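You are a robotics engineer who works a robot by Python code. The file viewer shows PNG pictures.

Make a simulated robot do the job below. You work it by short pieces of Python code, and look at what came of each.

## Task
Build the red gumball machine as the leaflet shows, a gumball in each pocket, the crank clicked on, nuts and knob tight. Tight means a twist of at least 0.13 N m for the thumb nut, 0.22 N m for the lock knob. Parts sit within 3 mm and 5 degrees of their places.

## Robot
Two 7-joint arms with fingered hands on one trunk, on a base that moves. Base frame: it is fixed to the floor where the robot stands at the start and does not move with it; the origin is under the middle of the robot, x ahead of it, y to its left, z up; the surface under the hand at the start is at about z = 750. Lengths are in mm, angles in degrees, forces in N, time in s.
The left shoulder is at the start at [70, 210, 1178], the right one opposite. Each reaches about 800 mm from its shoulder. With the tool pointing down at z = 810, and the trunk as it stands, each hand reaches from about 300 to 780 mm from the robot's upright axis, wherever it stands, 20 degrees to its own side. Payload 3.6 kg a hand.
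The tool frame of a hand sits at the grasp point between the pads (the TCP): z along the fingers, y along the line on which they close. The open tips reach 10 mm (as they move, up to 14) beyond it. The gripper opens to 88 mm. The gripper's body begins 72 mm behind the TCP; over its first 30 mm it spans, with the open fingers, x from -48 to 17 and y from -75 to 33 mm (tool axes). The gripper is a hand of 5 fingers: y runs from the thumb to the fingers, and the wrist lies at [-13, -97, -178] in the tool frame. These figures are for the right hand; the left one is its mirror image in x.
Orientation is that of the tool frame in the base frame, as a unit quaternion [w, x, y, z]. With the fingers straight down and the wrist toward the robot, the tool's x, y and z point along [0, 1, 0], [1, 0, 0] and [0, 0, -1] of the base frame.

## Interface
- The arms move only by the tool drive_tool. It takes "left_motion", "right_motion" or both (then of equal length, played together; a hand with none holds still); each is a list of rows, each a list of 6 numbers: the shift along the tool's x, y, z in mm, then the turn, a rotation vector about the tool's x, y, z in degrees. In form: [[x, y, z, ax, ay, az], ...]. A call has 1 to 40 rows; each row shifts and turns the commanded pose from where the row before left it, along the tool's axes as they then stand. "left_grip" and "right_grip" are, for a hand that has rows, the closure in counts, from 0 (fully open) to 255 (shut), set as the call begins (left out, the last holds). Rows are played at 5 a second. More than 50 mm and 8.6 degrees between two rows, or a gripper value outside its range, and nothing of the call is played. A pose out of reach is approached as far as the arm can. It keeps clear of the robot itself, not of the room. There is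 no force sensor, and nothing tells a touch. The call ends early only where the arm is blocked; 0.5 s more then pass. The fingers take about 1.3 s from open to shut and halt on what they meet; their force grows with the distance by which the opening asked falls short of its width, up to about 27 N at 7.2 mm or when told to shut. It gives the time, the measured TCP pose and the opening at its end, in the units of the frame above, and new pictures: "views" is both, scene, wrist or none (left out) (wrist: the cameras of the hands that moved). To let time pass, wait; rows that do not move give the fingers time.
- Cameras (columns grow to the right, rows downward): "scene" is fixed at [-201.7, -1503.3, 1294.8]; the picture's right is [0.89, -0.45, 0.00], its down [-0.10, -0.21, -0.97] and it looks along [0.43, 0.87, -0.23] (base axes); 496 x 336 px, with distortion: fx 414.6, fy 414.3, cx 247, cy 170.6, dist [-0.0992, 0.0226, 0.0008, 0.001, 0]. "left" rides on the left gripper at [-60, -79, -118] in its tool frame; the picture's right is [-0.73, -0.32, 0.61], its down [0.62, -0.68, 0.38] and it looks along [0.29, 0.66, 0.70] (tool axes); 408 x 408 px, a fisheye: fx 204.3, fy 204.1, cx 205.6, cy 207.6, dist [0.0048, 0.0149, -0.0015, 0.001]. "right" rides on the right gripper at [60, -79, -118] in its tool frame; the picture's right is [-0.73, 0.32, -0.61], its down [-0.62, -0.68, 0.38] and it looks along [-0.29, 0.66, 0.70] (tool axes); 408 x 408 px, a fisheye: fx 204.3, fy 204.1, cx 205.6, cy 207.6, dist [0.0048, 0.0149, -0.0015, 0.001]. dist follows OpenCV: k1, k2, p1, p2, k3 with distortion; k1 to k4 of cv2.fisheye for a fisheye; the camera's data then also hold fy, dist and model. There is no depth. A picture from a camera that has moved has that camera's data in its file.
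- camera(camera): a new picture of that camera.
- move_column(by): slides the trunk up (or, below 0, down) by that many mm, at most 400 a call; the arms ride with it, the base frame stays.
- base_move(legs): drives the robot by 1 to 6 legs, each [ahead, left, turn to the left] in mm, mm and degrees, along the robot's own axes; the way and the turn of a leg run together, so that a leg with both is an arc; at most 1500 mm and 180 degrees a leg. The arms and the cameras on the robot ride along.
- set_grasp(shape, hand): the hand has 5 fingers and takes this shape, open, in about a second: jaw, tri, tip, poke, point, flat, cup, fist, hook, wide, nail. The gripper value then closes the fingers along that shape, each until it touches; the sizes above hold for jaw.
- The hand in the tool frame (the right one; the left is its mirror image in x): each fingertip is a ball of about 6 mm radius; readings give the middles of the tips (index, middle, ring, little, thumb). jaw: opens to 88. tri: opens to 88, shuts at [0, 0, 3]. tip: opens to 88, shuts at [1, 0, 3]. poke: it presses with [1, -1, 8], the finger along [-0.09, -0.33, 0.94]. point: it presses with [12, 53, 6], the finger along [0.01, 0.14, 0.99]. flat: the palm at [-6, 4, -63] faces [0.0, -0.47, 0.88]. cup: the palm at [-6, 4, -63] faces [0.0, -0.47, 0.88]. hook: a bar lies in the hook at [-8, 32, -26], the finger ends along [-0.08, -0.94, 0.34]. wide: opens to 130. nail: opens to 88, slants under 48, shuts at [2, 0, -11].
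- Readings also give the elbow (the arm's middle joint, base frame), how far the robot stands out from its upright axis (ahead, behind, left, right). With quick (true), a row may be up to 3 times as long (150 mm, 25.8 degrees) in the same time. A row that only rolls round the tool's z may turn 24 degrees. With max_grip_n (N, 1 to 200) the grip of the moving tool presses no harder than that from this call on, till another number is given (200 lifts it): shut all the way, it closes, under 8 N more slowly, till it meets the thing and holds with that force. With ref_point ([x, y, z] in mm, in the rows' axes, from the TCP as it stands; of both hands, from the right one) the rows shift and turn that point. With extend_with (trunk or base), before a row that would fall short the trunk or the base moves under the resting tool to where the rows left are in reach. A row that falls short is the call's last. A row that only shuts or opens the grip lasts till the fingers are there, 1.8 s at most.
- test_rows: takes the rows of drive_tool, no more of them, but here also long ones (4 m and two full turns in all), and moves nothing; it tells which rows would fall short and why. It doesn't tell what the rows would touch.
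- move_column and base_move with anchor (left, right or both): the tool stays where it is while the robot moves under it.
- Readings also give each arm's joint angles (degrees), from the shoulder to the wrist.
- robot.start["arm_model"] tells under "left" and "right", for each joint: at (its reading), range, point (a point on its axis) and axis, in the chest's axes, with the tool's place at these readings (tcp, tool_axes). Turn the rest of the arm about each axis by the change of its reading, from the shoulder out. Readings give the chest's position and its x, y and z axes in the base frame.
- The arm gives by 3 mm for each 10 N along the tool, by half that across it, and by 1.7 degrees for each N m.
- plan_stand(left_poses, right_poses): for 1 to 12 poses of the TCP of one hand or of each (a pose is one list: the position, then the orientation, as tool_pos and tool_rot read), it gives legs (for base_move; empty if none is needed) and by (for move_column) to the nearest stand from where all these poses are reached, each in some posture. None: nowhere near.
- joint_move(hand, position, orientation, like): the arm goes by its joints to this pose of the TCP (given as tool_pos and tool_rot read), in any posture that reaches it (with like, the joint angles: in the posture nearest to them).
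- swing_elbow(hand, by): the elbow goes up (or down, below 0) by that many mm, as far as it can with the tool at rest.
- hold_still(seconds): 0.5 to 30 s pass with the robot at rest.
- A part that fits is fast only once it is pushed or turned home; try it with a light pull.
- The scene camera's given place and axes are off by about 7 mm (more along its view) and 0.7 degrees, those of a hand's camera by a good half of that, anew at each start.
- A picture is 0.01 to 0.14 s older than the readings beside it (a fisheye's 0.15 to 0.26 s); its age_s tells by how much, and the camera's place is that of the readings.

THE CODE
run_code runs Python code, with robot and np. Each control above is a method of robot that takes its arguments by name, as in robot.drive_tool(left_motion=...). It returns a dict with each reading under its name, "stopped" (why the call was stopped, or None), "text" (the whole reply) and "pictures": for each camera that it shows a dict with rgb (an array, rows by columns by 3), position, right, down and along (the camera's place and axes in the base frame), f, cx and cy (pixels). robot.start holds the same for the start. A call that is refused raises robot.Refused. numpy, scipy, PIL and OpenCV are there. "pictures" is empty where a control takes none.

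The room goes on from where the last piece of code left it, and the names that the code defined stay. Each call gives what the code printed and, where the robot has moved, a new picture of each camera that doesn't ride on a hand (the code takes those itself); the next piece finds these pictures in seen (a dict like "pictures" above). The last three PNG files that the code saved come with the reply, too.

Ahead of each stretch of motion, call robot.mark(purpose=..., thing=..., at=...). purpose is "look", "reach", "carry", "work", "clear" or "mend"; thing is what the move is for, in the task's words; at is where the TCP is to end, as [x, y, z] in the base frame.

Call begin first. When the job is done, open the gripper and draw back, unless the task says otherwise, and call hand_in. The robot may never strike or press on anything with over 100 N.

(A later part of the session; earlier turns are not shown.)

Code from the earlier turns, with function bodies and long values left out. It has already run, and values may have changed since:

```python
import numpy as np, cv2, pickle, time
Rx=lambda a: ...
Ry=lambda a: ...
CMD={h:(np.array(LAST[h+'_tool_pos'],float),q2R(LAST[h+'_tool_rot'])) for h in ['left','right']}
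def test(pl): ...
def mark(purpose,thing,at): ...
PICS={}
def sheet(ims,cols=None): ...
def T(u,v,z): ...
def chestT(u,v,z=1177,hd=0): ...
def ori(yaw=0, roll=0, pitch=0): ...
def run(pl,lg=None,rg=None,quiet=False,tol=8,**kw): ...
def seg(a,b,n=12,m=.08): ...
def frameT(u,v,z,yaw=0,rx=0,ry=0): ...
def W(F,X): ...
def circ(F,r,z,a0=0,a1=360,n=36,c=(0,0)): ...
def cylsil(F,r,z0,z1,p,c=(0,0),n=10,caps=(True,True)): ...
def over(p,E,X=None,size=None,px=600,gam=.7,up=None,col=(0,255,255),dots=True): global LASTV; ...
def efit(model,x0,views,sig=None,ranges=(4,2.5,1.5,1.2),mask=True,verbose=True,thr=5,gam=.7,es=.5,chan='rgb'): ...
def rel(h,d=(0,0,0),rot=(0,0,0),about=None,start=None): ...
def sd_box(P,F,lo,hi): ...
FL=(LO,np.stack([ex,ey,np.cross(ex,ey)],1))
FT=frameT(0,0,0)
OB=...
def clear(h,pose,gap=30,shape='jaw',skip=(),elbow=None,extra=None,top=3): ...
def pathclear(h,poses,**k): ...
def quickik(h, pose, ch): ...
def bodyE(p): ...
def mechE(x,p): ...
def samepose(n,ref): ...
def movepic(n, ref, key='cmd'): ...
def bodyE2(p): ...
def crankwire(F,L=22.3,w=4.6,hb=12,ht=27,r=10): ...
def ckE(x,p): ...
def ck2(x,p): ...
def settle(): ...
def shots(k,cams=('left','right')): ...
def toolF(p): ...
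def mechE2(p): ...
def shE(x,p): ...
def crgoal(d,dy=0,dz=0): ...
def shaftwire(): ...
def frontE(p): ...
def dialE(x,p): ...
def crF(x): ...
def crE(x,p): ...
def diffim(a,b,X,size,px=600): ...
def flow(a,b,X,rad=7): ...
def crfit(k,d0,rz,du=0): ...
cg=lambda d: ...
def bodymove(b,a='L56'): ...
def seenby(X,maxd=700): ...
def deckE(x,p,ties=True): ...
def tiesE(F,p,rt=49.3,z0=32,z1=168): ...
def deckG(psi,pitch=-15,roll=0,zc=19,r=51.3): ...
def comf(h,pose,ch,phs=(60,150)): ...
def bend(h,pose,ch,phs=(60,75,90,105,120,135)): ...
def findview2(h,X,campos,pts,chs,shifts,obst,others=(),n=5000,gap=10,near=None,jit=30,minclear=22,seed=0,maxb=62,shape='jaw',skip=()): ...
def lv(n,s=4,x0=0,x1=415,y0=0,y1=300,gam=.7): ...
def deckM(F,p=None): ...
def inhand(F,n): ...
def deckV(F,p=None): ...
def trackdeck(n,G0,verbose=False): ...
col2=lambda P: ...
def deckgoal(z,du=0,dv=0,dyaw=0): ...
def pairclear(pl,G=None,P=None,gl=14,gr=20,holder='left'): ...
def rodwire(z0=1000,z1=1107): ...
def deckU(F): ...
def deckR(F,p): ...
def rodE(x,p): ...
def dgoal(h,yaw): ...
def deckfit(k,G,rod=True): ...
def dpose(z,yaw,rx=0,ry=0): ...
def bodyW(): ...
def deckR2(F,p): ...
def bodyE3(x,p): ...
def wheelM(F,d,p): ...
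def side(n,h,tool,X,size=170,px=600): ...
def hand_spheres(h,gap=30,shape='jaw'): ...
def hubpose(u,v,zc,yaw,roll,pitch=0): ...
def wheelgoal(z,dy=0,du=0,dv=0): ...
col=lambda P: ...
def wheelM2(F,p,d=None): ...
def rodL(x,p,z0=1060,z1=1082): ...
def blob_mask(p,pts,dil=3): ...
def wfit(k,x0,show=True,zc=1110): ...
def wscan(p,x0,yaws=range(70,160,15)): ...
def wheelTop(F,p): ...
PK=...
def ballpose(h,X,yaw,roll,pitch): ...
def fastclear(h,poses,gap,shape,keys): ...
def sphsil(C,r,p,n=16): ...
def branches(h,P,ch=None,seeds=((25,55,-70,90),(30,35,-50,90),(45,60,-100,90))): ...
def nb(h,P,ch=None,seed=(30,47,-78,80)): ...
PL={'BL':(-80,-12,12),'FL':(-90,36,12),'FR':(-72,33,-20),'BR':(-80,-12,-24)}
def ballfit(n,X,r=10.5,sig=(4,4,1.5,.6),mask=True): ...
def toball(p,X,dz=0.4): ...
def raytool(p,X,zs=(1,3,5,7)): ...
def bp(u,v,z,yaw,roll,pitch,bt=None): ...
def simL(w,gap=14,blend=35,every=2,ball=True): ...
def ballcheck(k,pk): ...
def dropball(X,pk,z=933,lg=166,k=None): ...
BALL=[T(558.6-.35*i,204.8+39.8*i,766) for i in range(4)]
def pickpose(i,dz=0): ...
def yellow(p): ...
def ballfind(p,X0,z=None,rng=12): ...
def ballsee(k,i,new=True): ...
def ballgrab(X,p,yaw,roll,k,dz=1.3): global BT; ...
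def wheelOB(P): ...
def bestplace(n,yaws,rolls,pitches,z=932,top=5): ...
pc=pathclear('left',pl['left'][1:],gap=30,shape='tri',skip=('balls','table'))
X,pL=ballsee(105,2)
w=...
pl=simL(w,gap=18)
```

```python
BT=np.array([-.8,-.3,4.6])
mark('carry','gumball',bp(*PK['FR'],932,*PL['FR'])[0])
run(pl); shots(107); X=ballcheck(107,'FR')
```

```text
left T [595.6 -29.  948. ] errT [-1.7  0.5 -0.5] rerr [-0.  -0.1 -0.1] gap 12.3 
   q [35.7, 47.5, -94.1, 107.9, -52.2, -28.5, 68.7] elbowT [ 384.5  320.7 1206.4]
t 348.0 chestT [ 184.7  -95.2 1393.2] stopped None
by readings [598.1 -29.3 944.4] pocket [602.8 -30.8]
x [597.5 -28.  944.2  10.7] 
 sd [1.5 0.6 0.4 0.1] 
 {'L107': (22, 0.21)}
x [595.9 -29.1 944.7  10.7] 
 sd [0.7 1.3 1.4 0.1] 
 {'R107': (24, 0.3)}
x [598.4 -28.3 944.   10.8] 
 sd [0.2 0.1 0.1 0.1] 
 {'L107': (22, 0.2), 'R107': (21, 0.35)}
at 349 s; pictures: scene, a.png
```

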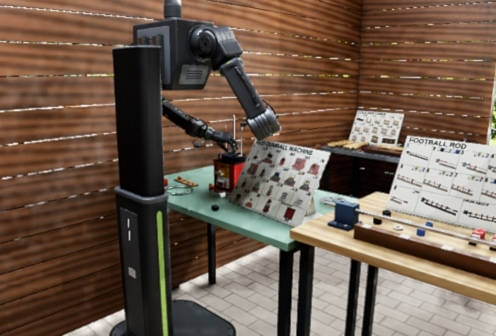

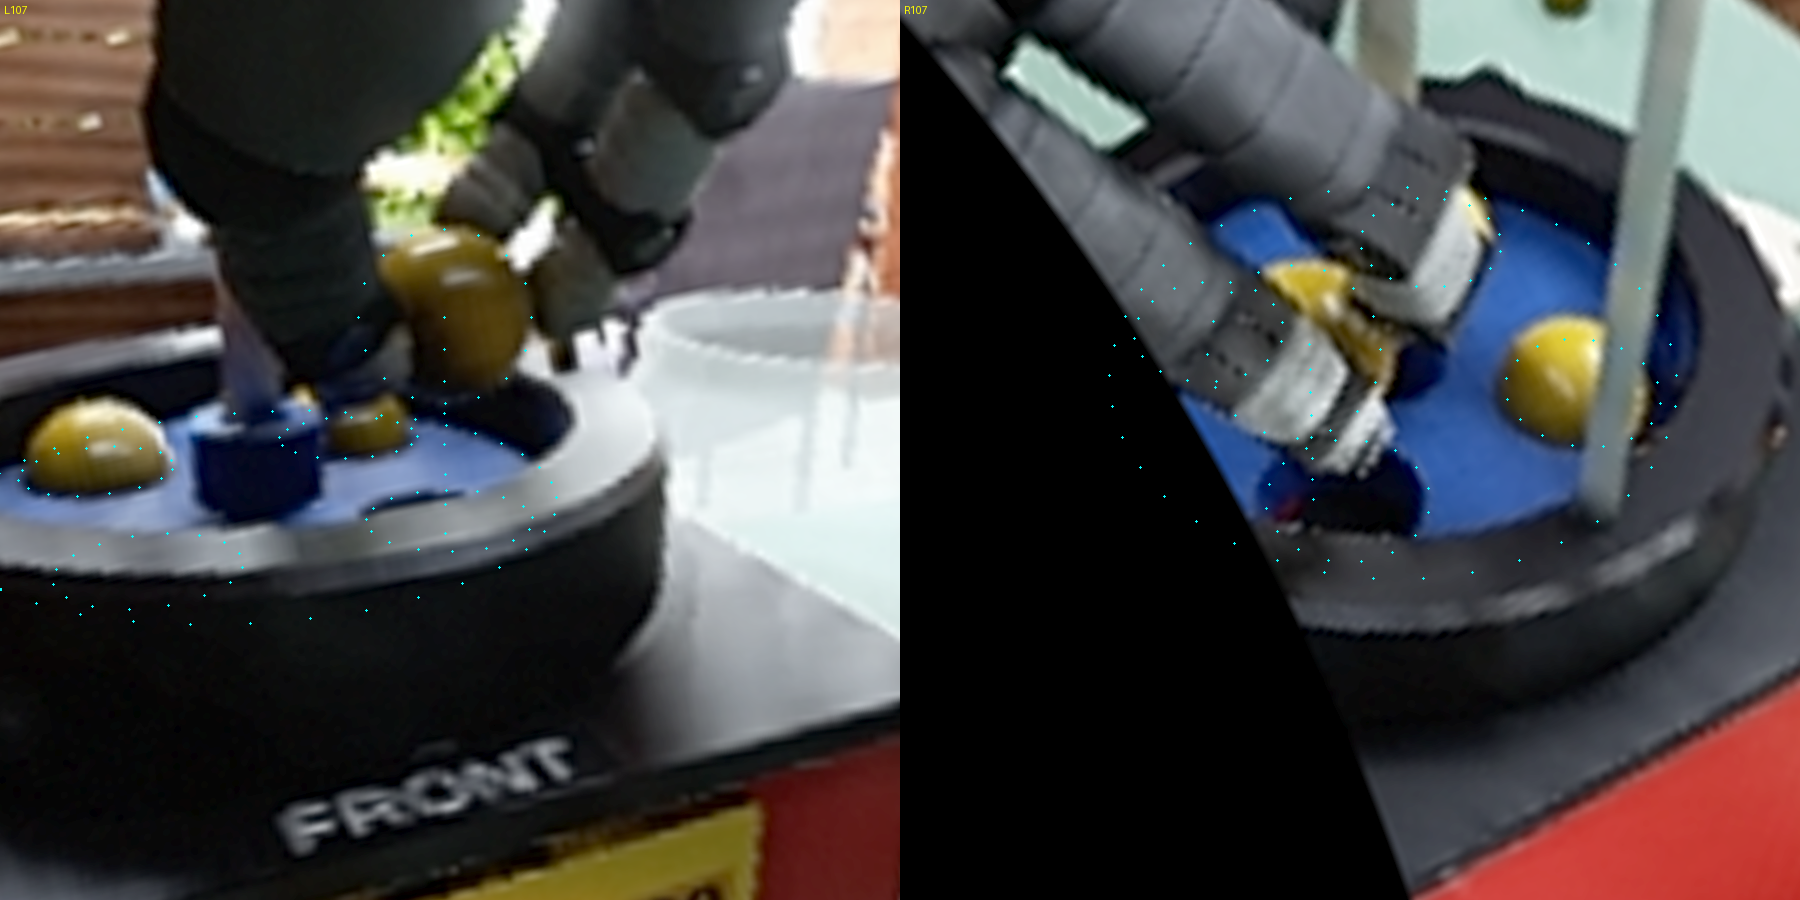

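```python
dropball(T(598.2,-28.6,943.2),'FR',z=932,lg=164,k=108)
```

```text
clear [7.5 2.  5.6 5.5]
left gap 33.5 [[-7.6, 21.5, 3.1], [7.3, 21.7, 3.2], [21.4, -5.0, -46.4], [29.8, -6.6, -51.9], [0.3, -23.5, 2.2]] T [598.8 -31.6 938.6] t 352.3 None
at 353 s; pictures: scene, a.png
```

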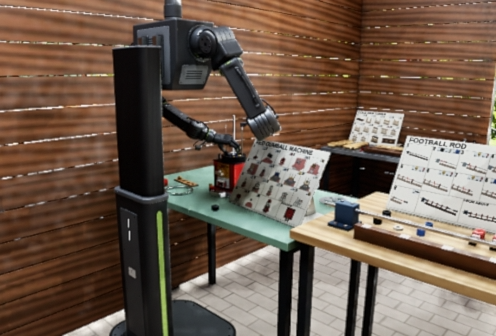

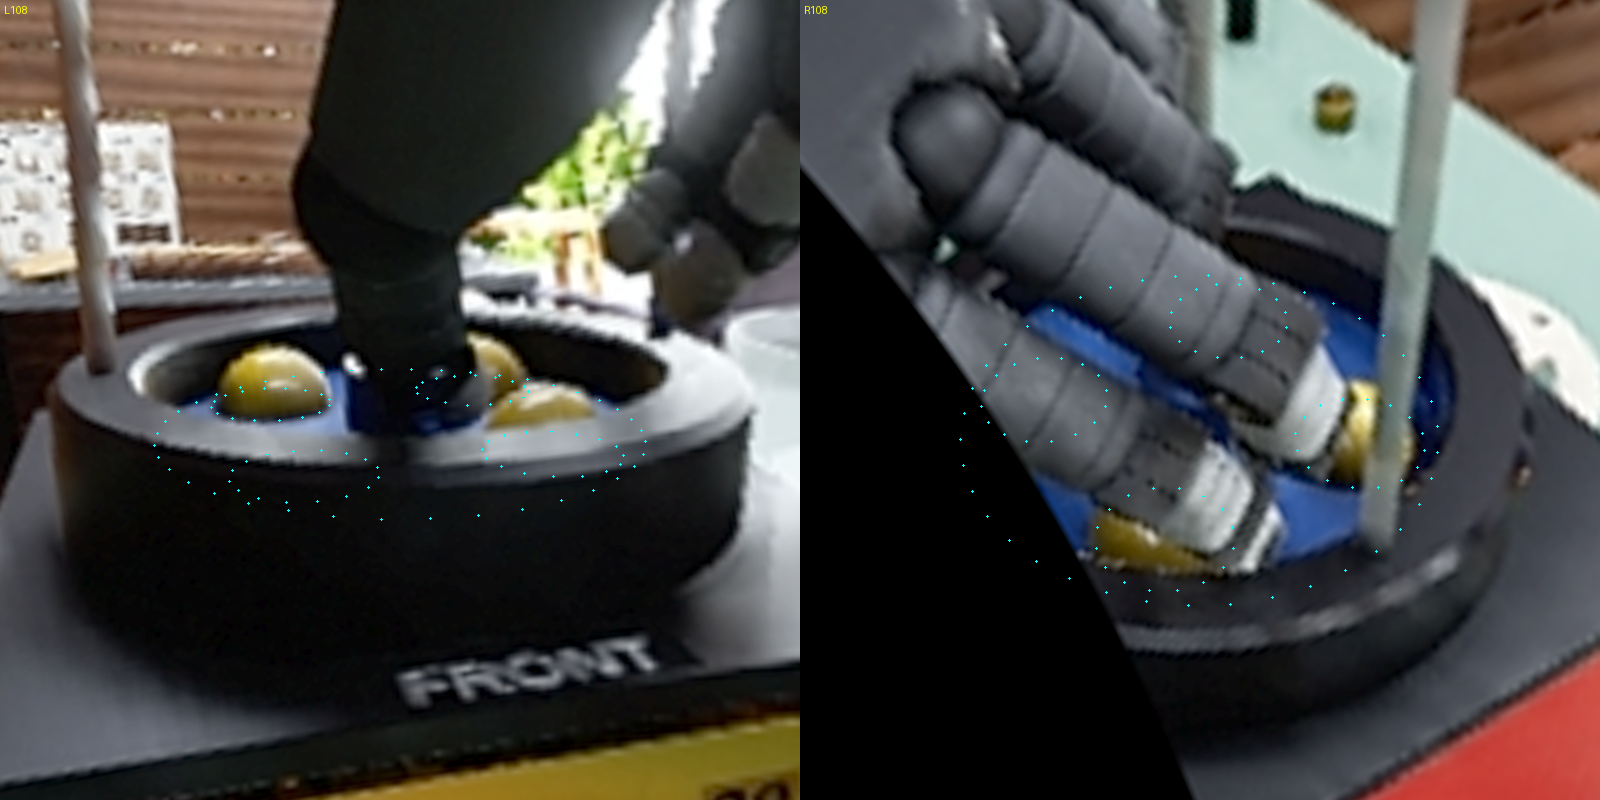

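```python
placed=['BR','BL','FR']
BALL[3]=T(561.7,328.8,766)
w=[rel('left',(-3,0,15))+(10,),bp(570,-22,962,-70,33,-20)+(22,),bp(555,60,970,-55,28,-12)+(35,),bp(555,220,900,-20,15,0)+(38,),pickpose(3,40)+(35,),pickpose(3,14)+(15,)]
pl=simL(w,gap=32,ball=False,every=3)
pc=pathclear('left',pl['left'][1:],gap=32,shape='tri',skip=('balls','table')); print(pc)
assert pc[0][0][0]>=6
mark('reach','gumball',pickpose(3)[0])
run(pl,lg=158)
X,pL=ballsee(109,3)
```

```text
18 rows
left
[[  35.1   46.6  -92.9  105.5  -53.4  -26.9   70.3    0.1  384.1  316.6 1203.1]
 [  36.7   52.8  -97.4  117.8  -43.1  -36.8   60.8    0.   373.4  340.9 1224.6]
 [  37.3   63.7  -97.5  123.8  -29.1  -45.1   61.9    0.   346.8  376.  1262.8]
 [  36.2   68.4  -95.3  116.1  -18.6  -43.5   72.5    0.   332.2  388.2 1279.3]
 [  32.2   67.4  -92.3  100.4  -14.5  -37.6   88.2    0.   327.9  385.8 1271. ]
 [  25.7   60.1  -87.1   77.7  -17.4  -28.8  107.3    0.   330.5  365.1 1233.9]
 [  23.9   56.2  -85.8   71.3  -20.9  -26.5  110.3    0.3  332.7  352.6 1216.8]]
[((5, 0), 'ties'), ((7, 0), 'deck'), ((7, 0), 'rod'), ((10, 0), 'wheel'), ((23, 17), 'table')]
hands (102, 999)
[((9, 0), 'deck'), ((9, 0), 'ties'), ((11, 0), 'rod'), ((18, 0), 'wheel'), ((35, 0), 'body')]
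left T [560.5 331.3 784.1] errT [-1.7  2.6  1.1] rerr [-0.2 -0.   0. ] gap 34.2 
   q [23.2, 56.6, -85.0, 72.1, -21.4, -26.9, 110.4] elbowT [ 328.3  356.7 1218. ]
t 357.2 chestT [ 183.9  -93.3 1394.2] stopped None
x [562.3 329.6 766.3  10.8] 
 sd [0.3 0.4 0.5 0.1] 
 {'L109': (24, 0.27)}
in tool [-3.7  1.9 17.8]
at 358 s; pictures: scene, a.png
```

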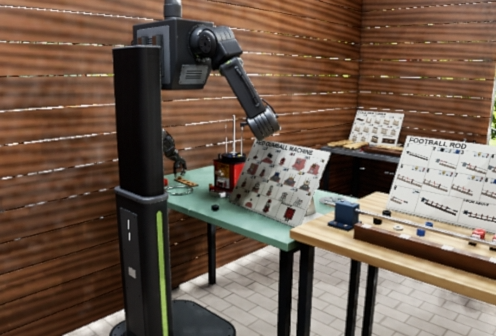

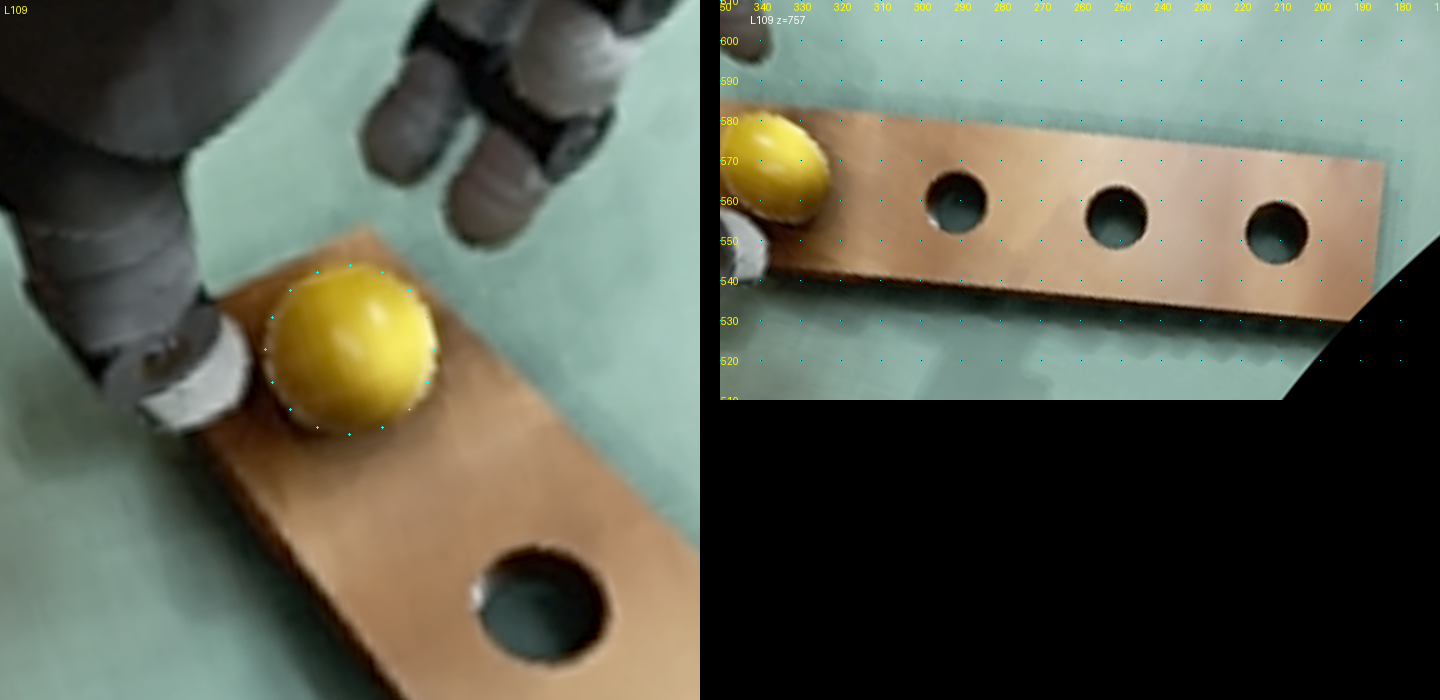

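```python
ballgrab(X,pL,6,7,110)
BT=np.array([-.6,-.2,4.4])
PL['FL']=(-90,38,12)
w=[rel('left',(0,0,25))+(9,),bp(552,220,890,-25,17,4)+(35,),bp(550,80,968,-65,32,10)+(35,),bp(570,14,960,-88,38,12)+(25,),bp(PK['FL'][0]-3,PK['FL'][1],945,*PL['FL'])+(14,)]
pl=simL(w,gap=18)
```

```text
left T [563.9 327.8 771. ] errT [-1.   0.5  1.8] rerr [-0.  -0.2 -0.1] gap 34.2 
   q [22.0, 53.8, -83.5, 67.1, -25.5, -23.9, 111.9] elbowT [ 331.8  346.5 1205.7]
t 358.9 chestT [ 184.   -93.5 1394.2] stopped None
left gap 15.6 [[-8.3, 12.0, 2.9], [8.2, 12.1, 3.3], [20.6, -6.4, -52.7], [30.3, -6.0, -57.7], [-0.2, -16.9, 1.4]] T [563.9 327.6 771.3] t 361.1 None
x [562.8 328.3 766.1  10.6] 
 sd [0.4 0.5 0.6 0.1] 
 {'L110': (24, 0.25)}
[[-1.9, -2.9, 1.0], [-0.9, -1.6, 3.0], [0.2, -0.2, 5.0], [1.2, 1.1, 7.0]] [-0.1 -0.6  4.5]
[array([576.2, 321.3, 766.8]), array([574.5, 337.7, 768.4]), array([546.6, 326.1, 769.2])]
21 rows
left
[[  22.9   54.   -84.3   67.6  -23.8  -23.9  110.6    0.1  332.9  346.7 1208.4]
 [  24.6   57.3  -85.8   73.1  -20.4  -25.9  107.9    0.   331.7  357.9 1222.8]
 [  30.6   63.1  -92.1   89.2  -15.8  -32.5   93.7    0.   333.7  375.7 1252.2]
 [  37.8   66.6  -97.7  103.4  -10.1  -38.1   76.2    0.   338.5  385.4 1275.1]
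 [  43.    66.7 -101.5  113.2   -7.5  -43.2   61.2    0.   347.1  385.8 1282.9]
 [  47.    64.4 -104.5  119.8   -6.9  -47.5   48.2    0.   361.4  379.7 1281.5]
 [  51.6   60.6 -107.6  125.1   -4.4  -51.6   35.     0.   382.2  369.1 1279.1]
 [  55.3   56.  -110.3  126.5   -2.6  -51.8   24.5    0.   404.9  354.3 1275.7]
 [  57.8   51.5 -112.8  123.5   -2.6  -46.9   17.1    0.   424.3  338.8 1272.2]
 [  60.4   47.3 -114.7  118.6   -1.1  -41.    11.8    0.   442.9  322.8 1271.7]
 [  61.4   45.3 -114.9  114.     0.4  -37.1   10.9    0.1  451.   314.9 1271.4]]
[((7, 20), 'deck'), ((9, 20), 'rod'), ((14, 0), 'table'), ((17, 20), 'wheel'), ((19, 20), 'ties')]
[((11, 20), 'deck'), ((16, 20), 'rod'), ((18, 20), 'wheel'), ((25, 20), 'ties')]
hands (110, 999)
at 362 s; pictures: scene, a.png
```

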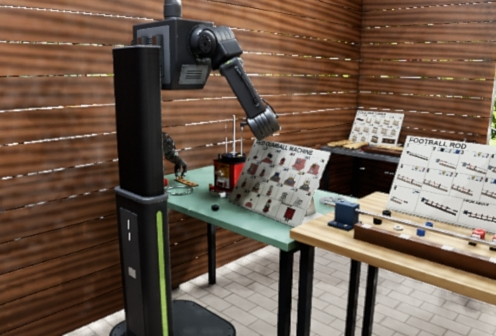

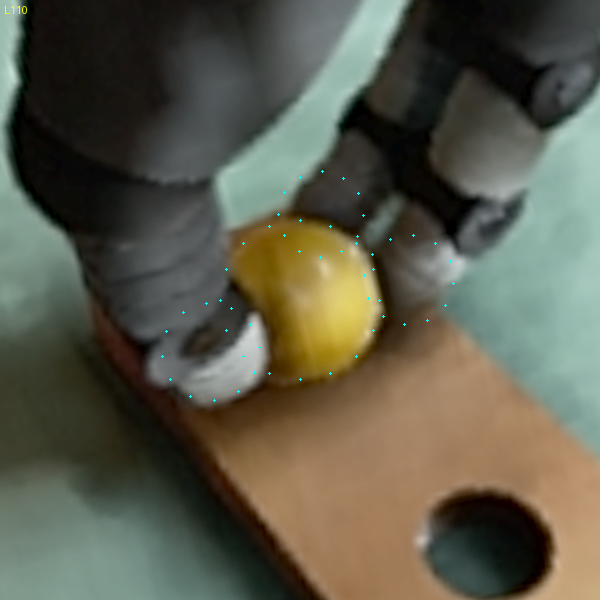

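```python
mark('carry','gumball',bp(*PK['FL'],932,*PL['FL'])[0])
run(pl); shots(111); X=ballcheck(111,'FL')
```

```text
left T [591.8   9.2 950.6] errT [-3.7  0.7  1.9] rerr [-0.  -0.1  0. ] gap 14.7 
   q [60.5, 46.0, -114.0, 115.3, 0.4, -38.0, 10.0] elbowT [ 448.1  319.1 1269.3]
t 366.5 chestT [ 184.1  -94.9 1393.6] stopped None
by readings [595.9   9.5 948.1] pocket [600.7   9.5]
x [597.2   9.9 948.3  10.7] 
 sd [1.3 0.8 0.8 0.1] 
 {'L111': (22, 0.21)}
x [596.1   9.5 949.9  10.7] 
 sd [0.7 1.7 1.3 0.1] 
 {'R111': (21, 0.3)}
x [596.4  10.5 948.7  10.8] 
 sd [0.2 0.2 0.2 0.1] 
 {'L111': (19, 0.3), 'R111': (21, 0.37)}
at 367 s; pictures: scene, a.png
```

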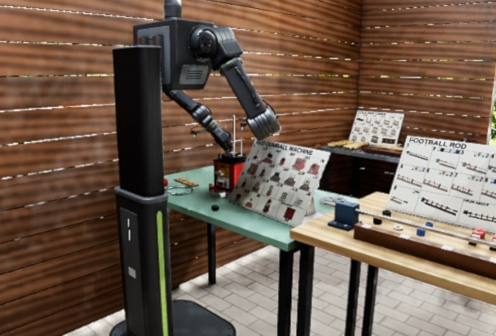

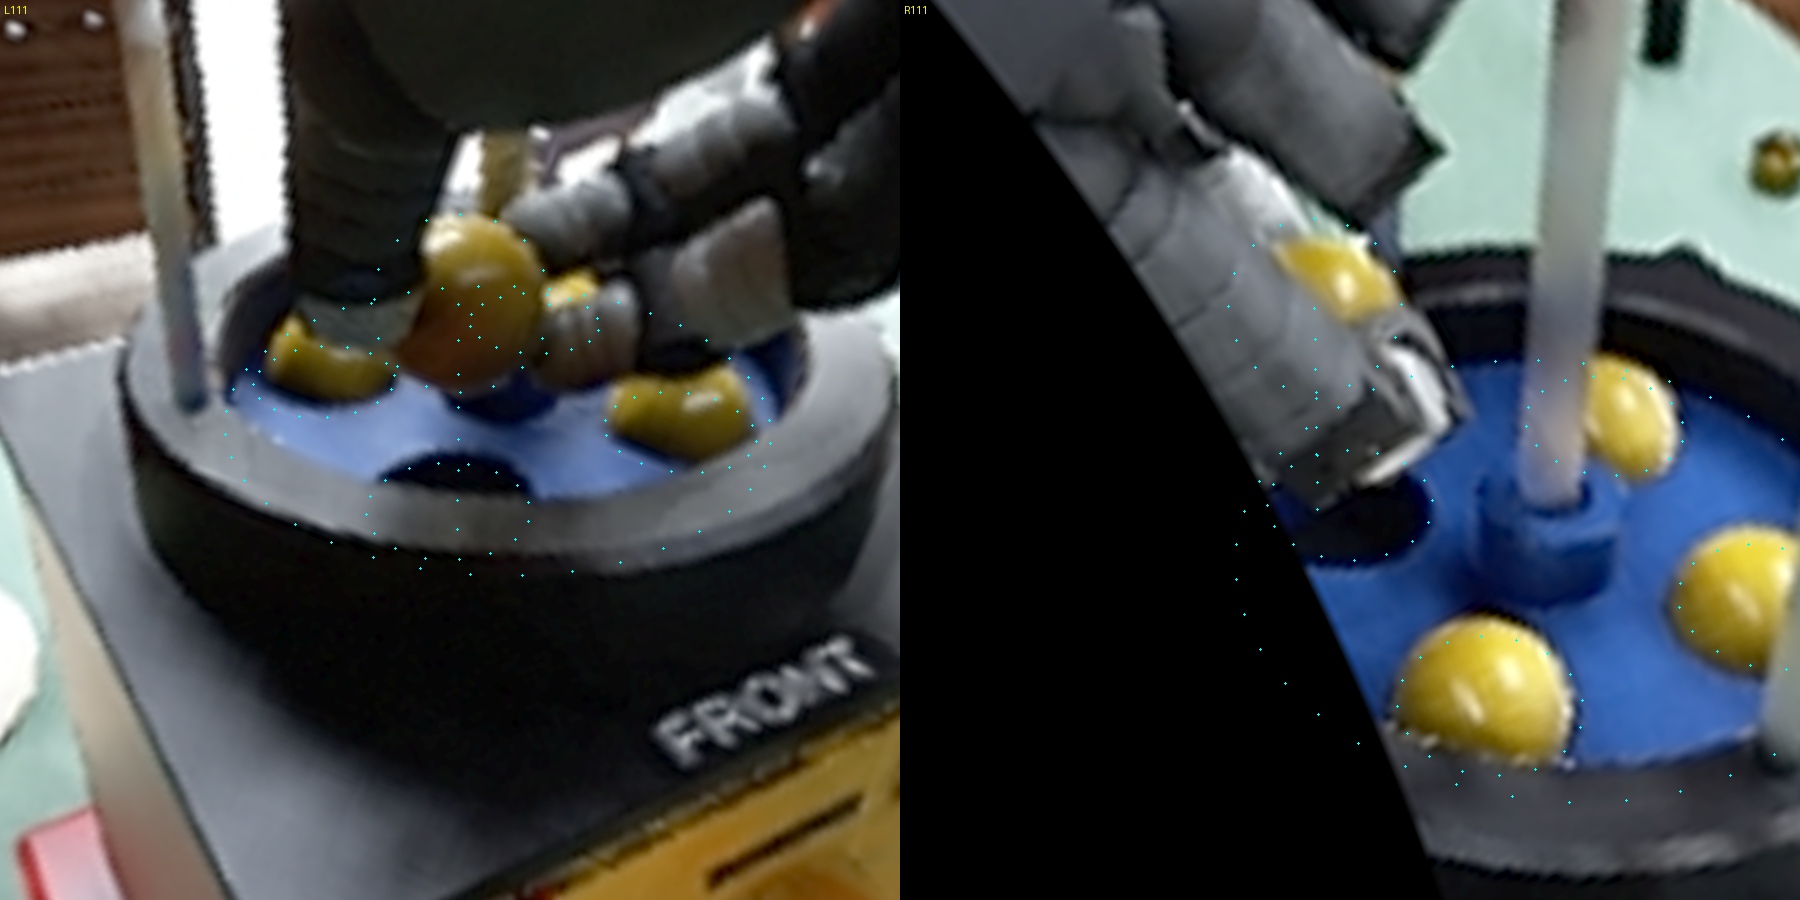

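```python
dropball(T(596.4,10.2,948),'FL',z=933,lg=166,k=112)
```

```text
clear [ 7.2  1.7 13.8  5.4]
left gap 30.1 [[-7.5, 20.9, 4.0], [6.9, 22.3, 3.3], [20.6, -6.2, -46.2], [31.5, -6.6, -51.7], [0.5, -21.5, 2.6]] T [598.1   7.7 935.9] t 370.1 None
at 371 s; pictures: scene, a.png
```

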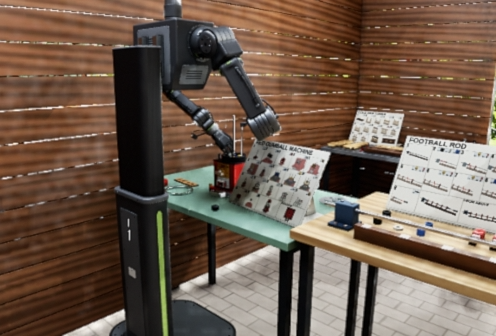

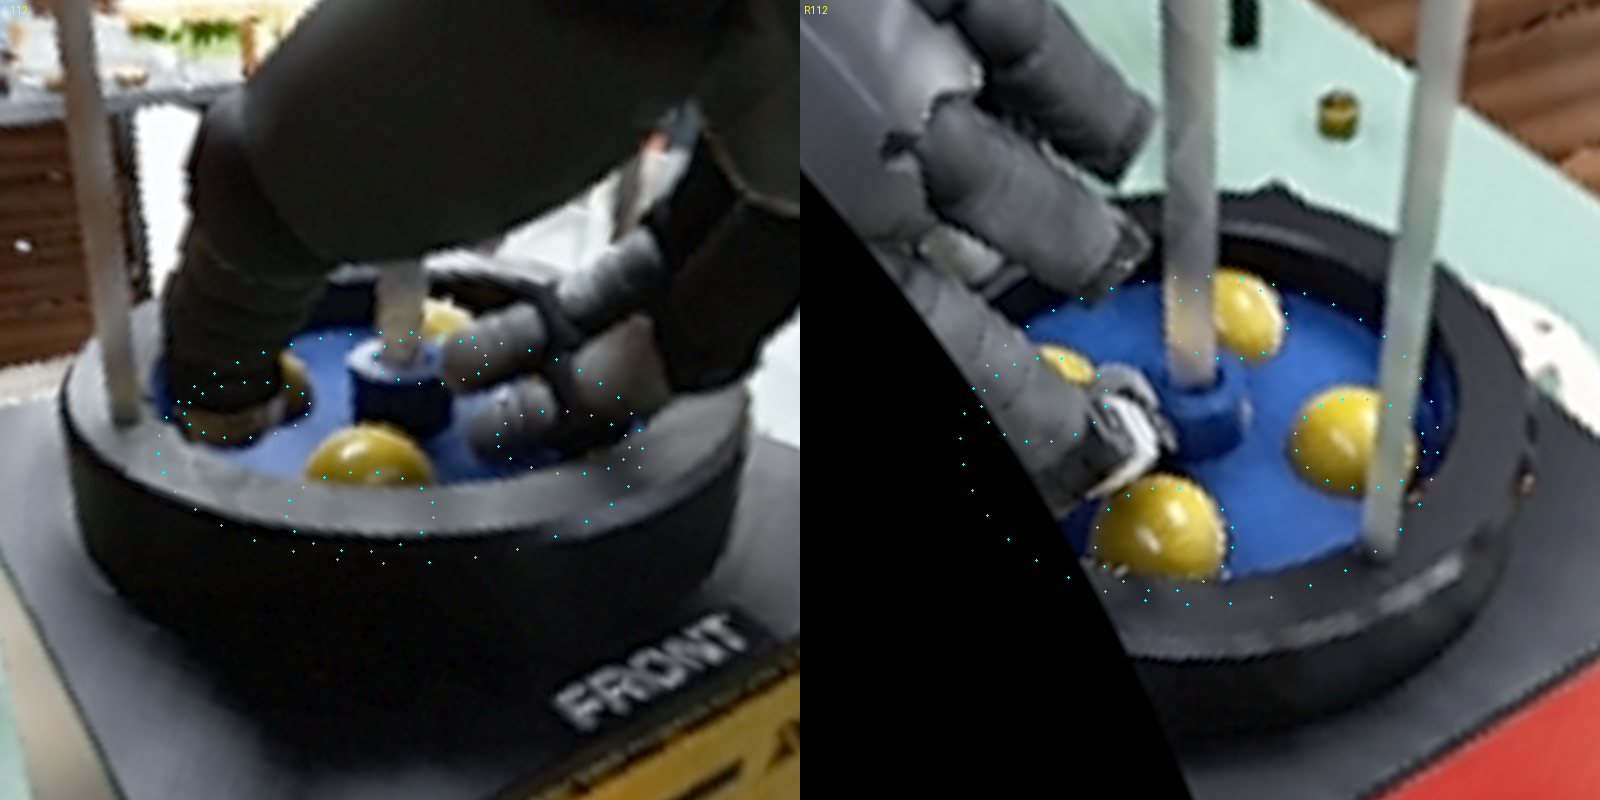

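```python
placed=['BR','BL','FR','FL']
Xp=W(FL,[375,130,0]); names=seenby(Xp,420)
def lvat(n,x0,x1,y0,y1,s=6): return lv(n,s=s,x0=x0,x1=x1,y0=y0,y1=y1)
sheet([lvat(n,250,415,95,230,5) for n in names[:4]],2).save('a.png')
nw=seenby(T(798,113,760),330)
```

```text
[(164, 'lf2'), (322, 'R25'), (378, 'R3'), (402, 'R1')]
[(302, 'L29'), (310, 'L28'), (319, 'L10')]
at 371 s; pictures: a.png
```

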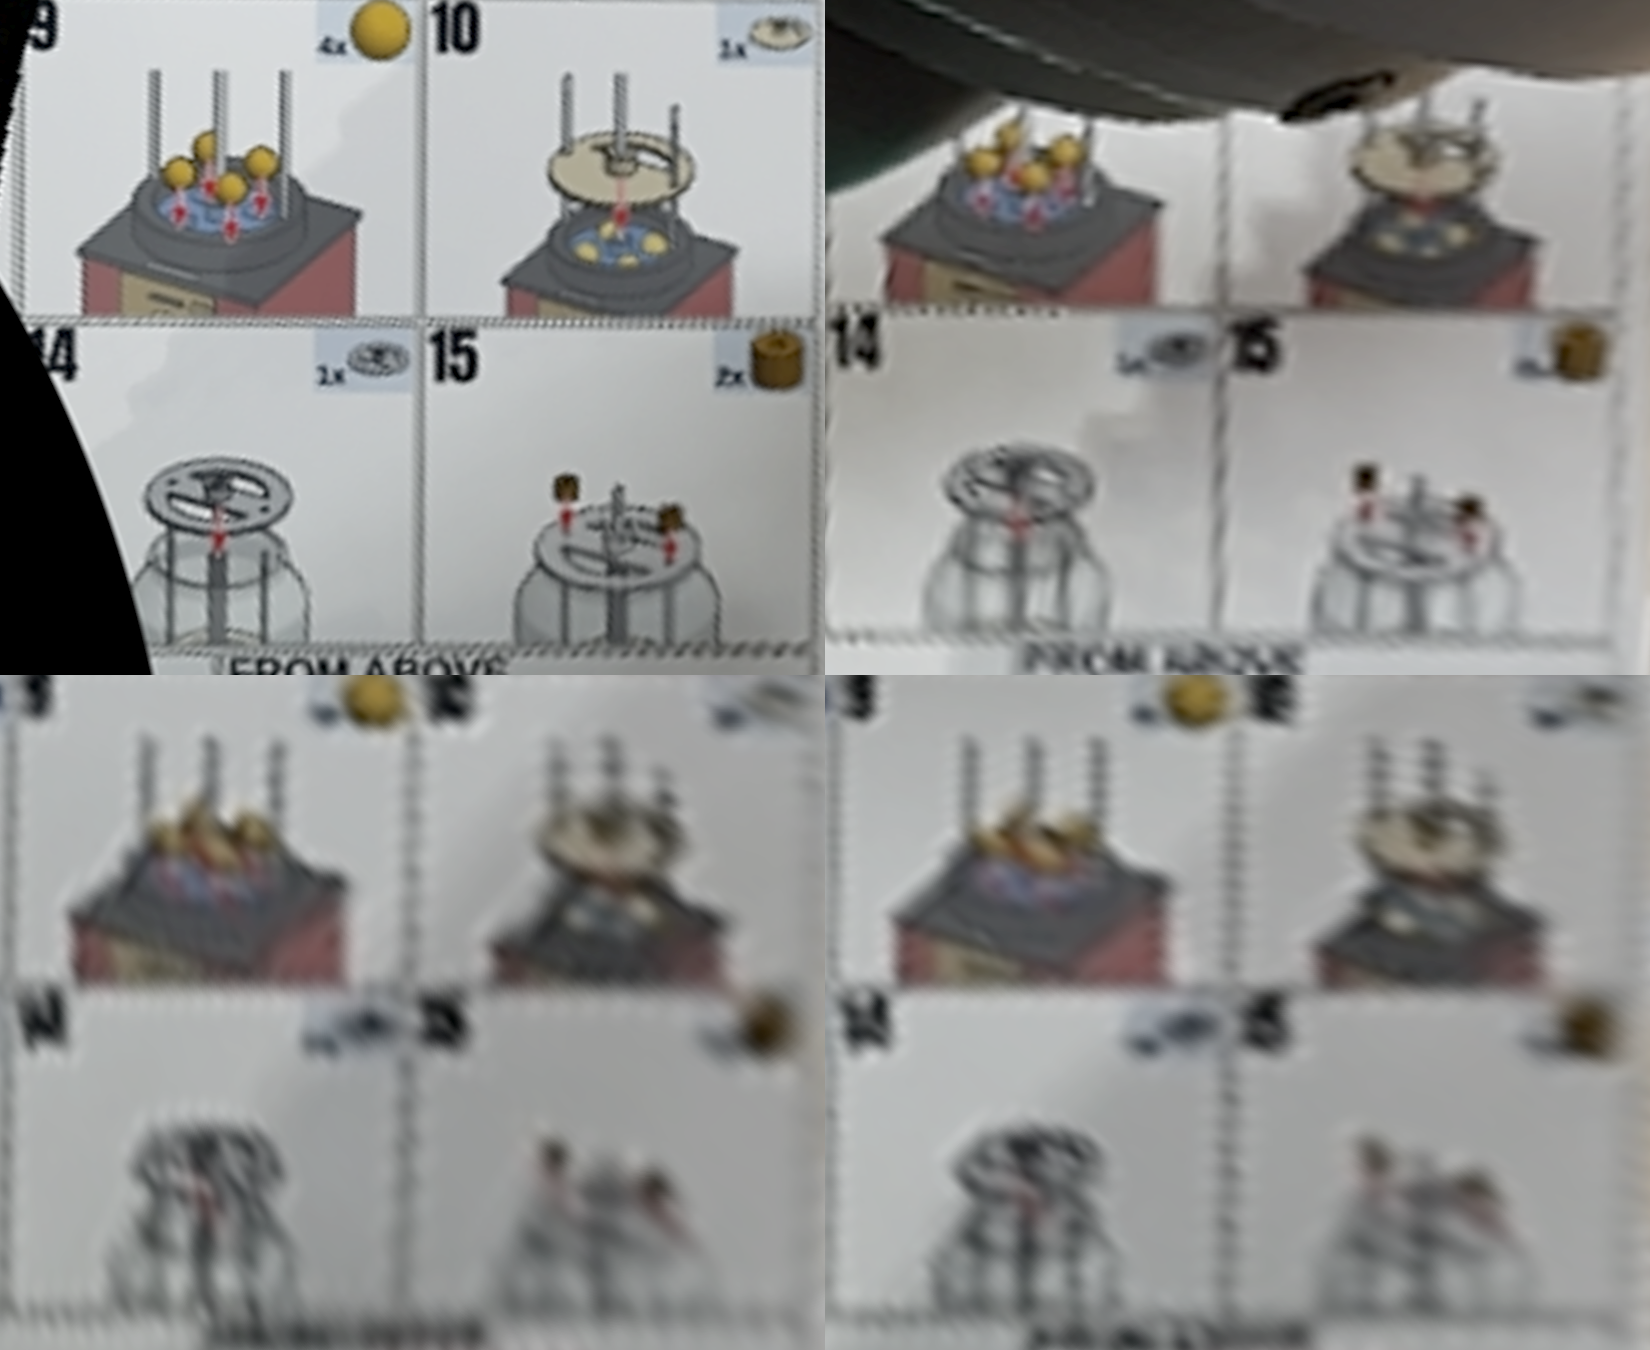

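```python
def plateM(F,p,d=None,hub=True):
    R,t,rw,c,rh,hh,ro=d if d is not None else DP
    below=(F[1].T@(p['position']-F[0]))[2]<0; z=0 if below else t
    a=np.degrees(np.arccos(c/rw)); y=rw*np.sin(np.radians(a))
    E=[circ(F,R,z,n=56),circ(F,rw,z,-a+3,a-3,20),W(F,seg((c,-y+3,z),(c,y-3,z),14,0))]+[circ(F,ro,z,n=8,c=(0,s*49.3)) for s in (1,-1)]
    if below: return E+[circ(F,4.7,0,n=10)]
    if hub: E+=[circ(F,rh,hh,n=18),circ(F,4.7,hh,n=10)]+cylsil(F,rh,t,hh,p,n=5,caps=(False,False))
    return E
DP=[59,3,45,14,10,19,3.3]
vs=['L29','L28','L10','L95','L96','L93']
xp=efit(lambda x,p:plateM(frameT(x[0],x[1],751,x[2]),p,x[3:]),[798.2,113.1,-87]+DP,vs,sig=[3,3,3,2,1.5,3,3,2,3,.5],ranges=(3,2,1.5,1.2))
FP0=frameT(xp[0],xp[1],751,xp[2])
sheet([over(n,plateM(FP0,PICS[n],xp[3:]),px=600,gam=1.2) for n in vs],3).save('a.png')
```

```text
x [800.6 112.1 -87.3  58.    0.9  41.3  17.3  12.2  16.8   2.8] 
 sd [0.3 0.1 0.2 0.1 0.2 0.2 0.2 0.2 0.2 0.2] 
 {'L29': (93, 0.31), 'L28': (96, 0.21), 'L10': (51, 0.28), 'L95': (142, 0.11), 'L96': (125, 0.51), 'L93': (139, 0.1)}
at 371 s; pictures: a.png
```

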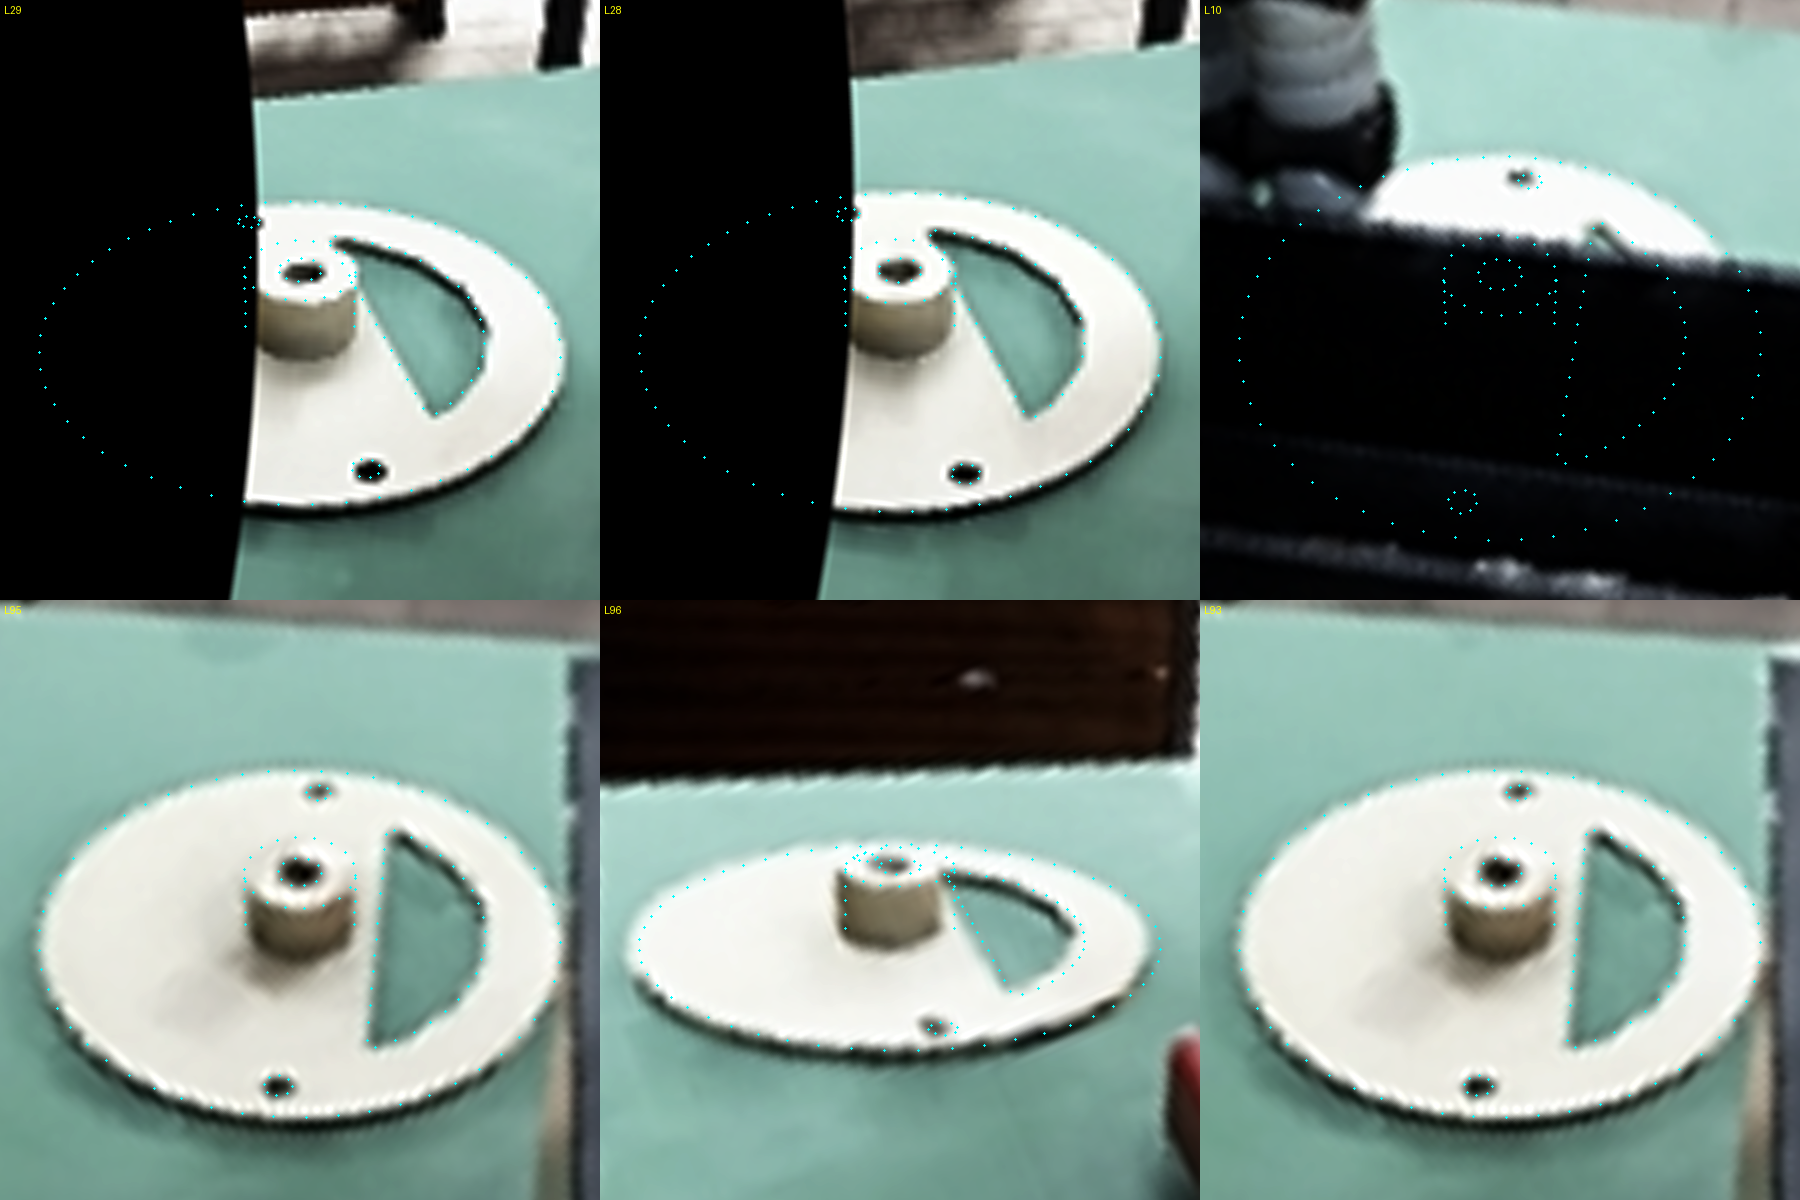

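```python
DP=[58,3.5,41.3,17.3,12,19.5,3.5]
def hp(h,u,v,zc,yaw,roll,pitch=0):
    R=ori(yaw,0,0)@Rx(pitch)@Ry(roll); return (T(u,v,zc)-R@np.array([0,0,3.]),R)
for r in (-26,-15,-5,5):
    print('roll',r)
    for ub,z in ((184.5,1200),(184.5,1120),(215,1200),(215,1120)):
        print('  pick',ub,z,[(y,bend('left',hp('left',798.5,113,763,y,r),chestT(ub,-93,z))) for y in (-40,-50,-60,-70,-80)])
    for ub in (184.5,215):
        for zz in (1135,1078): print('  rod',ub,zz,[(y,bend('left',hp('left',622,-9.6,zz,y,r),chestT(ub,-93,1400))) for y in (0,10,20,30,40)])
```

```text
roll -26
  pick 184.5 1200 [(-40, (199, 613)), (-50, (199, 633)), (-60, (199, 653)), (-70, (199, 671)), (-80, (199, 687))]
  pick 184.5 1120 [(-40, (56, 581)), (-50, (199, 602)), (-60, (199, 622)), (-70, (199, 641)), (-80, (199, 659))]
  pick 215 1200 [(-40, (54, 587)), (-50, (199, 607)), (-60, (199, 626)), (-70, (199, 644)), (-80, (199, 660))]
  pick 215 1120 [(-40, (48, 553)), (-50, (61, 574)), (-60, (199, 594)), (-70, (199, 613)), (-80, (199, 630))]
  rod 184.5 1135 [(0, (38, 295)), (10, (49, 285)), (20, (60, 280)), (30, (69, 281)), (40, (77, 287))]
  rod 184.5 1078 [(0, (39, 321)), (10, (50, 311)), (20, (60, 307)), (30, (69, 307)), (40, (77, 313))]
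  rod 215 1135 [(0, (43, 268)), (10, (54, 258)), (20, (65, 254)), (30, (74, 255)), (40, (82, 262))]
  rod 215 1078 [(0, (44, 295)), (10, (55, 287)), (20, (66, 283)), (30, (74, 284)), (40, (81, 290))]
roll -15
  pick 184.5 1200 [(-40, (44, 584)), (-50, (199, 602)), (-60, (199, 619)), (-70, (199, 636)), (-80, (199, 652))]
  pick 184.5 1120 [(-40, (40, 552)), (-50, (52, 571)), (-60, (65, 589)), (-70, (199, 607)), (-80, (199, 624))]
  pick 215 1200 [(-40, (35, 558)), (-50, (47, 575)), (-60, (199, 592)), (-70, (199, 609)), (-80, (199, 625))]
  pick 215 1120 [(-40, (34, 524)), (-50, (45, 543)), (-60, (55, 561)), (-70, (67, 579)), (-80, (199, 596))]
  rod 184.5 1135 [(0, (49, 296)), (10, (58, 293)), (20, (66, 294)), (30, (73, 300)), (40, (79, 309))]
  rod 184.5 1078 [(0, (49, 319)), (10, (57, 316)), (20, (65, 317)), (30, (72, 322)), (40, (77, 331))]
  rod 215 1135 [(0, (53, 268)), (10, (62, 266)), (20, (70, 267)), (30, (77, 274)), (40, (82, 284))]
  rod 215 1078 [(0, (53, 293)), (10, (62, 291)), (20, (70, 292)), (30, (76, 298)), (40, (81, 308))]
roll -5
  pick 184.5 1200 [(-40, (28, 559)), (-50, (38, 574)), (-60, (51, 590)), (-70, (199, 606)), (-80, (199, 621))]
  pick 184.5 1120 [(-40, (28, 527)), (-50, (37, 543)), (-60, (47, 560)), (-70, (58, 576)), (-80, (199, 593))]
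  pick 215 1200 [(-40, (21, 533)), (-50, (31, 548)), (-60, (41, 563)), (-70, (53, 579)), (-80, (199, 594))]
  pick 215 1120 [(-40, (23, 499)), (-50, (31, 515)), (-60, (41, 531)), (-70, (50, 548)), (-80, (60, 564))]
  rod 184.5 1135 [(0, (58, 302)), (10, (66, 305)), (20, (72, 312)), (30, (78, 322)), (40, (82, 335))]
  rod 184.5 1078 [(0, (58, 323)), (10, (65, 326)), (20, (71, 332)), (30, (76, 342)), (40, (80, 354))]
  rod 215 1135 [(0, (62, 275)), (10, (70, 279)), (20, (76, 286)), (30, (81, 297)), (40, (85, 310))]
  rod 215 1078 [(0, (62, 298)), (10, (69, 301)), (20, (74, 308)), (30, (79, 318)), (40, (82, 330))]
roll 5
  pick 184.5 1200 [(-40, (15, 538)), (-50, (23, 549)), (-60, (32, 562)), (-70, (43, 577)), (-80, (56, 592))]
  pick 184.5 1120 [(-40, (19, 505)), (-50, (24, 517)), (-60, (32, 531)), (-70, (42, 546)), (-80, (52, 562))]
  pick 215 1200 [(-40, (12, 511)), (-50, (17, 523)), (-60, (26, 536)), (-70, (36, 550)), (-80, (46, 565))]
  pick 215 1120 [(-40, (17, 476)), (-50, (20, 489)), (-60, (27, 503)), (-70, (36, 518)), (-80, (45, 534))]
  rod 184.5 1135 [(0, (68, 313)), (10, (74, 322)), (20, (79, 334)), (30, (83, 348)), (40, (87, 363))]
  rod 184.5 1078 [(0, (67, 333)), (10, (72, 342)), (20, (77, 353)), (30, (81, 366)), (40, (84, 381))]
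  rod 215 1135 [(0, (72, 287)), (10, (77, 297)), (20, (82, 309)), (30, (86, 323)), (40, (89, 339))]
  rod 215 1078 [(0, (71, 309)), (10, (76, 318)), (20, (80, 329)), (30, (83, 343)), (40, (86, 357))]
at 371 s; pictures: none, as the robot has not moved
```

```python
for r in (-18,-22,-26,-30):
    print(r,[(y,[round(float(v)) for v in fastclear('left',[hp('left',622,-9.6,939,y,r)],g,'tri',['rod','ties'])[0]]) for y in (-70,-75,-80,-85,-90,-95) for g in (24,)])
    print('  open',[(y,[round(float(v)) for v in fastclear('left',[hp('left',622,-9.6,939,y,r)],g,'tri',['rod','ties'])[0]]) for y in (-70,-75,-80,-85,-90,-95) for g in (36,)])
print([(r,[round(float(v)) for v in fastclear('left',[hp('left',622,-9.6,1074,10,r)],24,'tri',['rod','ties'])[0]]) for r in (0,-5,-10)])
for z in (1394,1200,1120): print(z,quickik('right',CMD['right'],chestT(184.5,-93,z))[:2])
print(OB['rod'](np.array([T(622,-9.6,1120),T(640,-9.6,1000)])))
```

```text
-18 [(-70, [4, -6]), (-75, [4, -2]), (-80, [4, 2]), (-85, [4, 6]), (-90, [4, 8]), (-95, [4, 8])]
  open [(-70, [4, -6]), (-75, [4, -2]), (-80, [4, 2]), (-85, [4, 5]), (-90, [4, 5]), (-95, [4, 5])]
-22 [(-70, [7, 2]), (-75, [7, 6]), (-80, [7, 9]), (-85, [7, 9]), (-90, [7, 8]), (-95, [7, 7])]
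  open [(-70, [9, 2]), (-75, [9, 5]), (-80, [9, 7]), (-85, [9, 6]), (-90, [9, 5]), (-95, [9, 5])]
-26 [(-70, [7, 5]), (-75, [7, 8]), (-80, [7, 11]), (-85, [7, 9]), (-90, [7, 8]), (-95, [7, 7])]
  open [(-70, [13, 4]), (-75, [13, 6]), (-80, [13, 8]), (-85, [13, 7]), (-90, [13, 5]), (-95, [13, 5])]
-30 [(-70, [7, 7]), (-75, [7, 10]), (-80, [7, 12]), (-85, [7, 10]), (-90, [7, 9]), (-95, [7, 7])]
  open [(-70, [13, 4]), (-75, [13, 6]), (-80, [13, 9]), (-85, [13, 8]), (-90, [13, 6]), (-95, [13, 5])]
[(0, [7, 36]), (-5, [7, 36]), (-10, [7, 34])]
1394 (np.float64(400.17600368396), [np.float64(50.627614946895655), np.float64(30.683437548557706), np.float64(11.029415471228056)])
1200 (np.float64(302.75158823577715), [np.float64(40.270444559362176), np.float64(31.89148129975456), np.float64(35.44765059957454)])
1120 (np.float64(292.1273634039008), [np.float64(32.23111846716821), np.float64(33.87032243193926), np.float64(46.14346017655939)])
[12.  14.3]
at 371 s; pictures: none, as the robot has not moved
```

```python
OB['balls']=lambda P:sd_box(P,FT,[528,183,751],[585,355,759])
DZ=200
Pw=hp('left',798.5,113,763+DZ+26,-50,-5)
w=[rel('left',(-3,0,15))+(10,),bp(570,16,962,-88,38,12)+(22,),bp(570,95,985,-70,28,10)+(32,),bp(680,135,992,-55,10,8)+(36,),Pw+(30,)]
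pl=simL(w,gap=42,ball=False)
print(clear('left',(Pw[0]-[0,0,DZ+26],Pw[1]),42,'tri',skip=('white','table')),bend('left',(Pw[0]-[0,0,DZ+26],Pw[1]),chestT(184.5,-93,1394-DZ)))
print(test(pl))
```

```text
15 rows
left
[[  59.5   44.9 -113.5  111.9    0.   -35.9   10.2    0.1  448.9  311.7 1264. ]
 [  59.8   48.  -113.6  118.9   -0.4  -40.8   10.5    0.   439.9  324.5 1270.9]
 [  60.6   55.5 -112.2  124.6    3.7  -43.4   14.7    0.   416.7  351.6 1288.4]
 [  64.9   61.9 -111.   124.4   15.7  -41.1   17.5    0.   399.5  371.8 1313.3]
 [  74.9   58.6 -113.2  110.6   43.   -32.2   10.3    0.1  424.6  362.  1335.4]
 [  81.8   50.9 -118.2   92.6   78.9  -24.6   -9.2    0.3  460.5  336.  1350. ]
 [  75.4   43.3 -108.6   72.8  111.   -28.8  -37.8    0.1  483.4  304.6 1324.2]
 [  69.5   34.7  -98.    52.7  124.   -38.6  -52.3    0.   501.5  265.2 1296. ]]
[((1, 0), 'deck'), ((4, 0), 'wheel'), ((8, 0), 'rod'), ((11, 0), 'ties'), ((20, 0), 'body')]
hands (110, 999)
[(64, 'deck'), (69, 'body'), (90, 'base')] (38, 572)
15 rows: every row is in reach
left fingertips at the last pose, as now bent (base frame): [[727.0, 356.0, 991.0], [735.0, 367.0, 990.0], [720.0, 397.0, 1040.0], [724.0, 407.0, 1044.0], [693.0, 384.0, 992.0]]
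every row is in reach
left fingertips at the last pose, as now bent (base frame): [[727.0, 356.0, 991.0], [735.0, 367.0, 990.0], [720.0, 397.0, 1040.0], [724.0, 407.0, 1044.0], [693.0, 384.0, 992.0]]
at 371 s; pictures: scene
```

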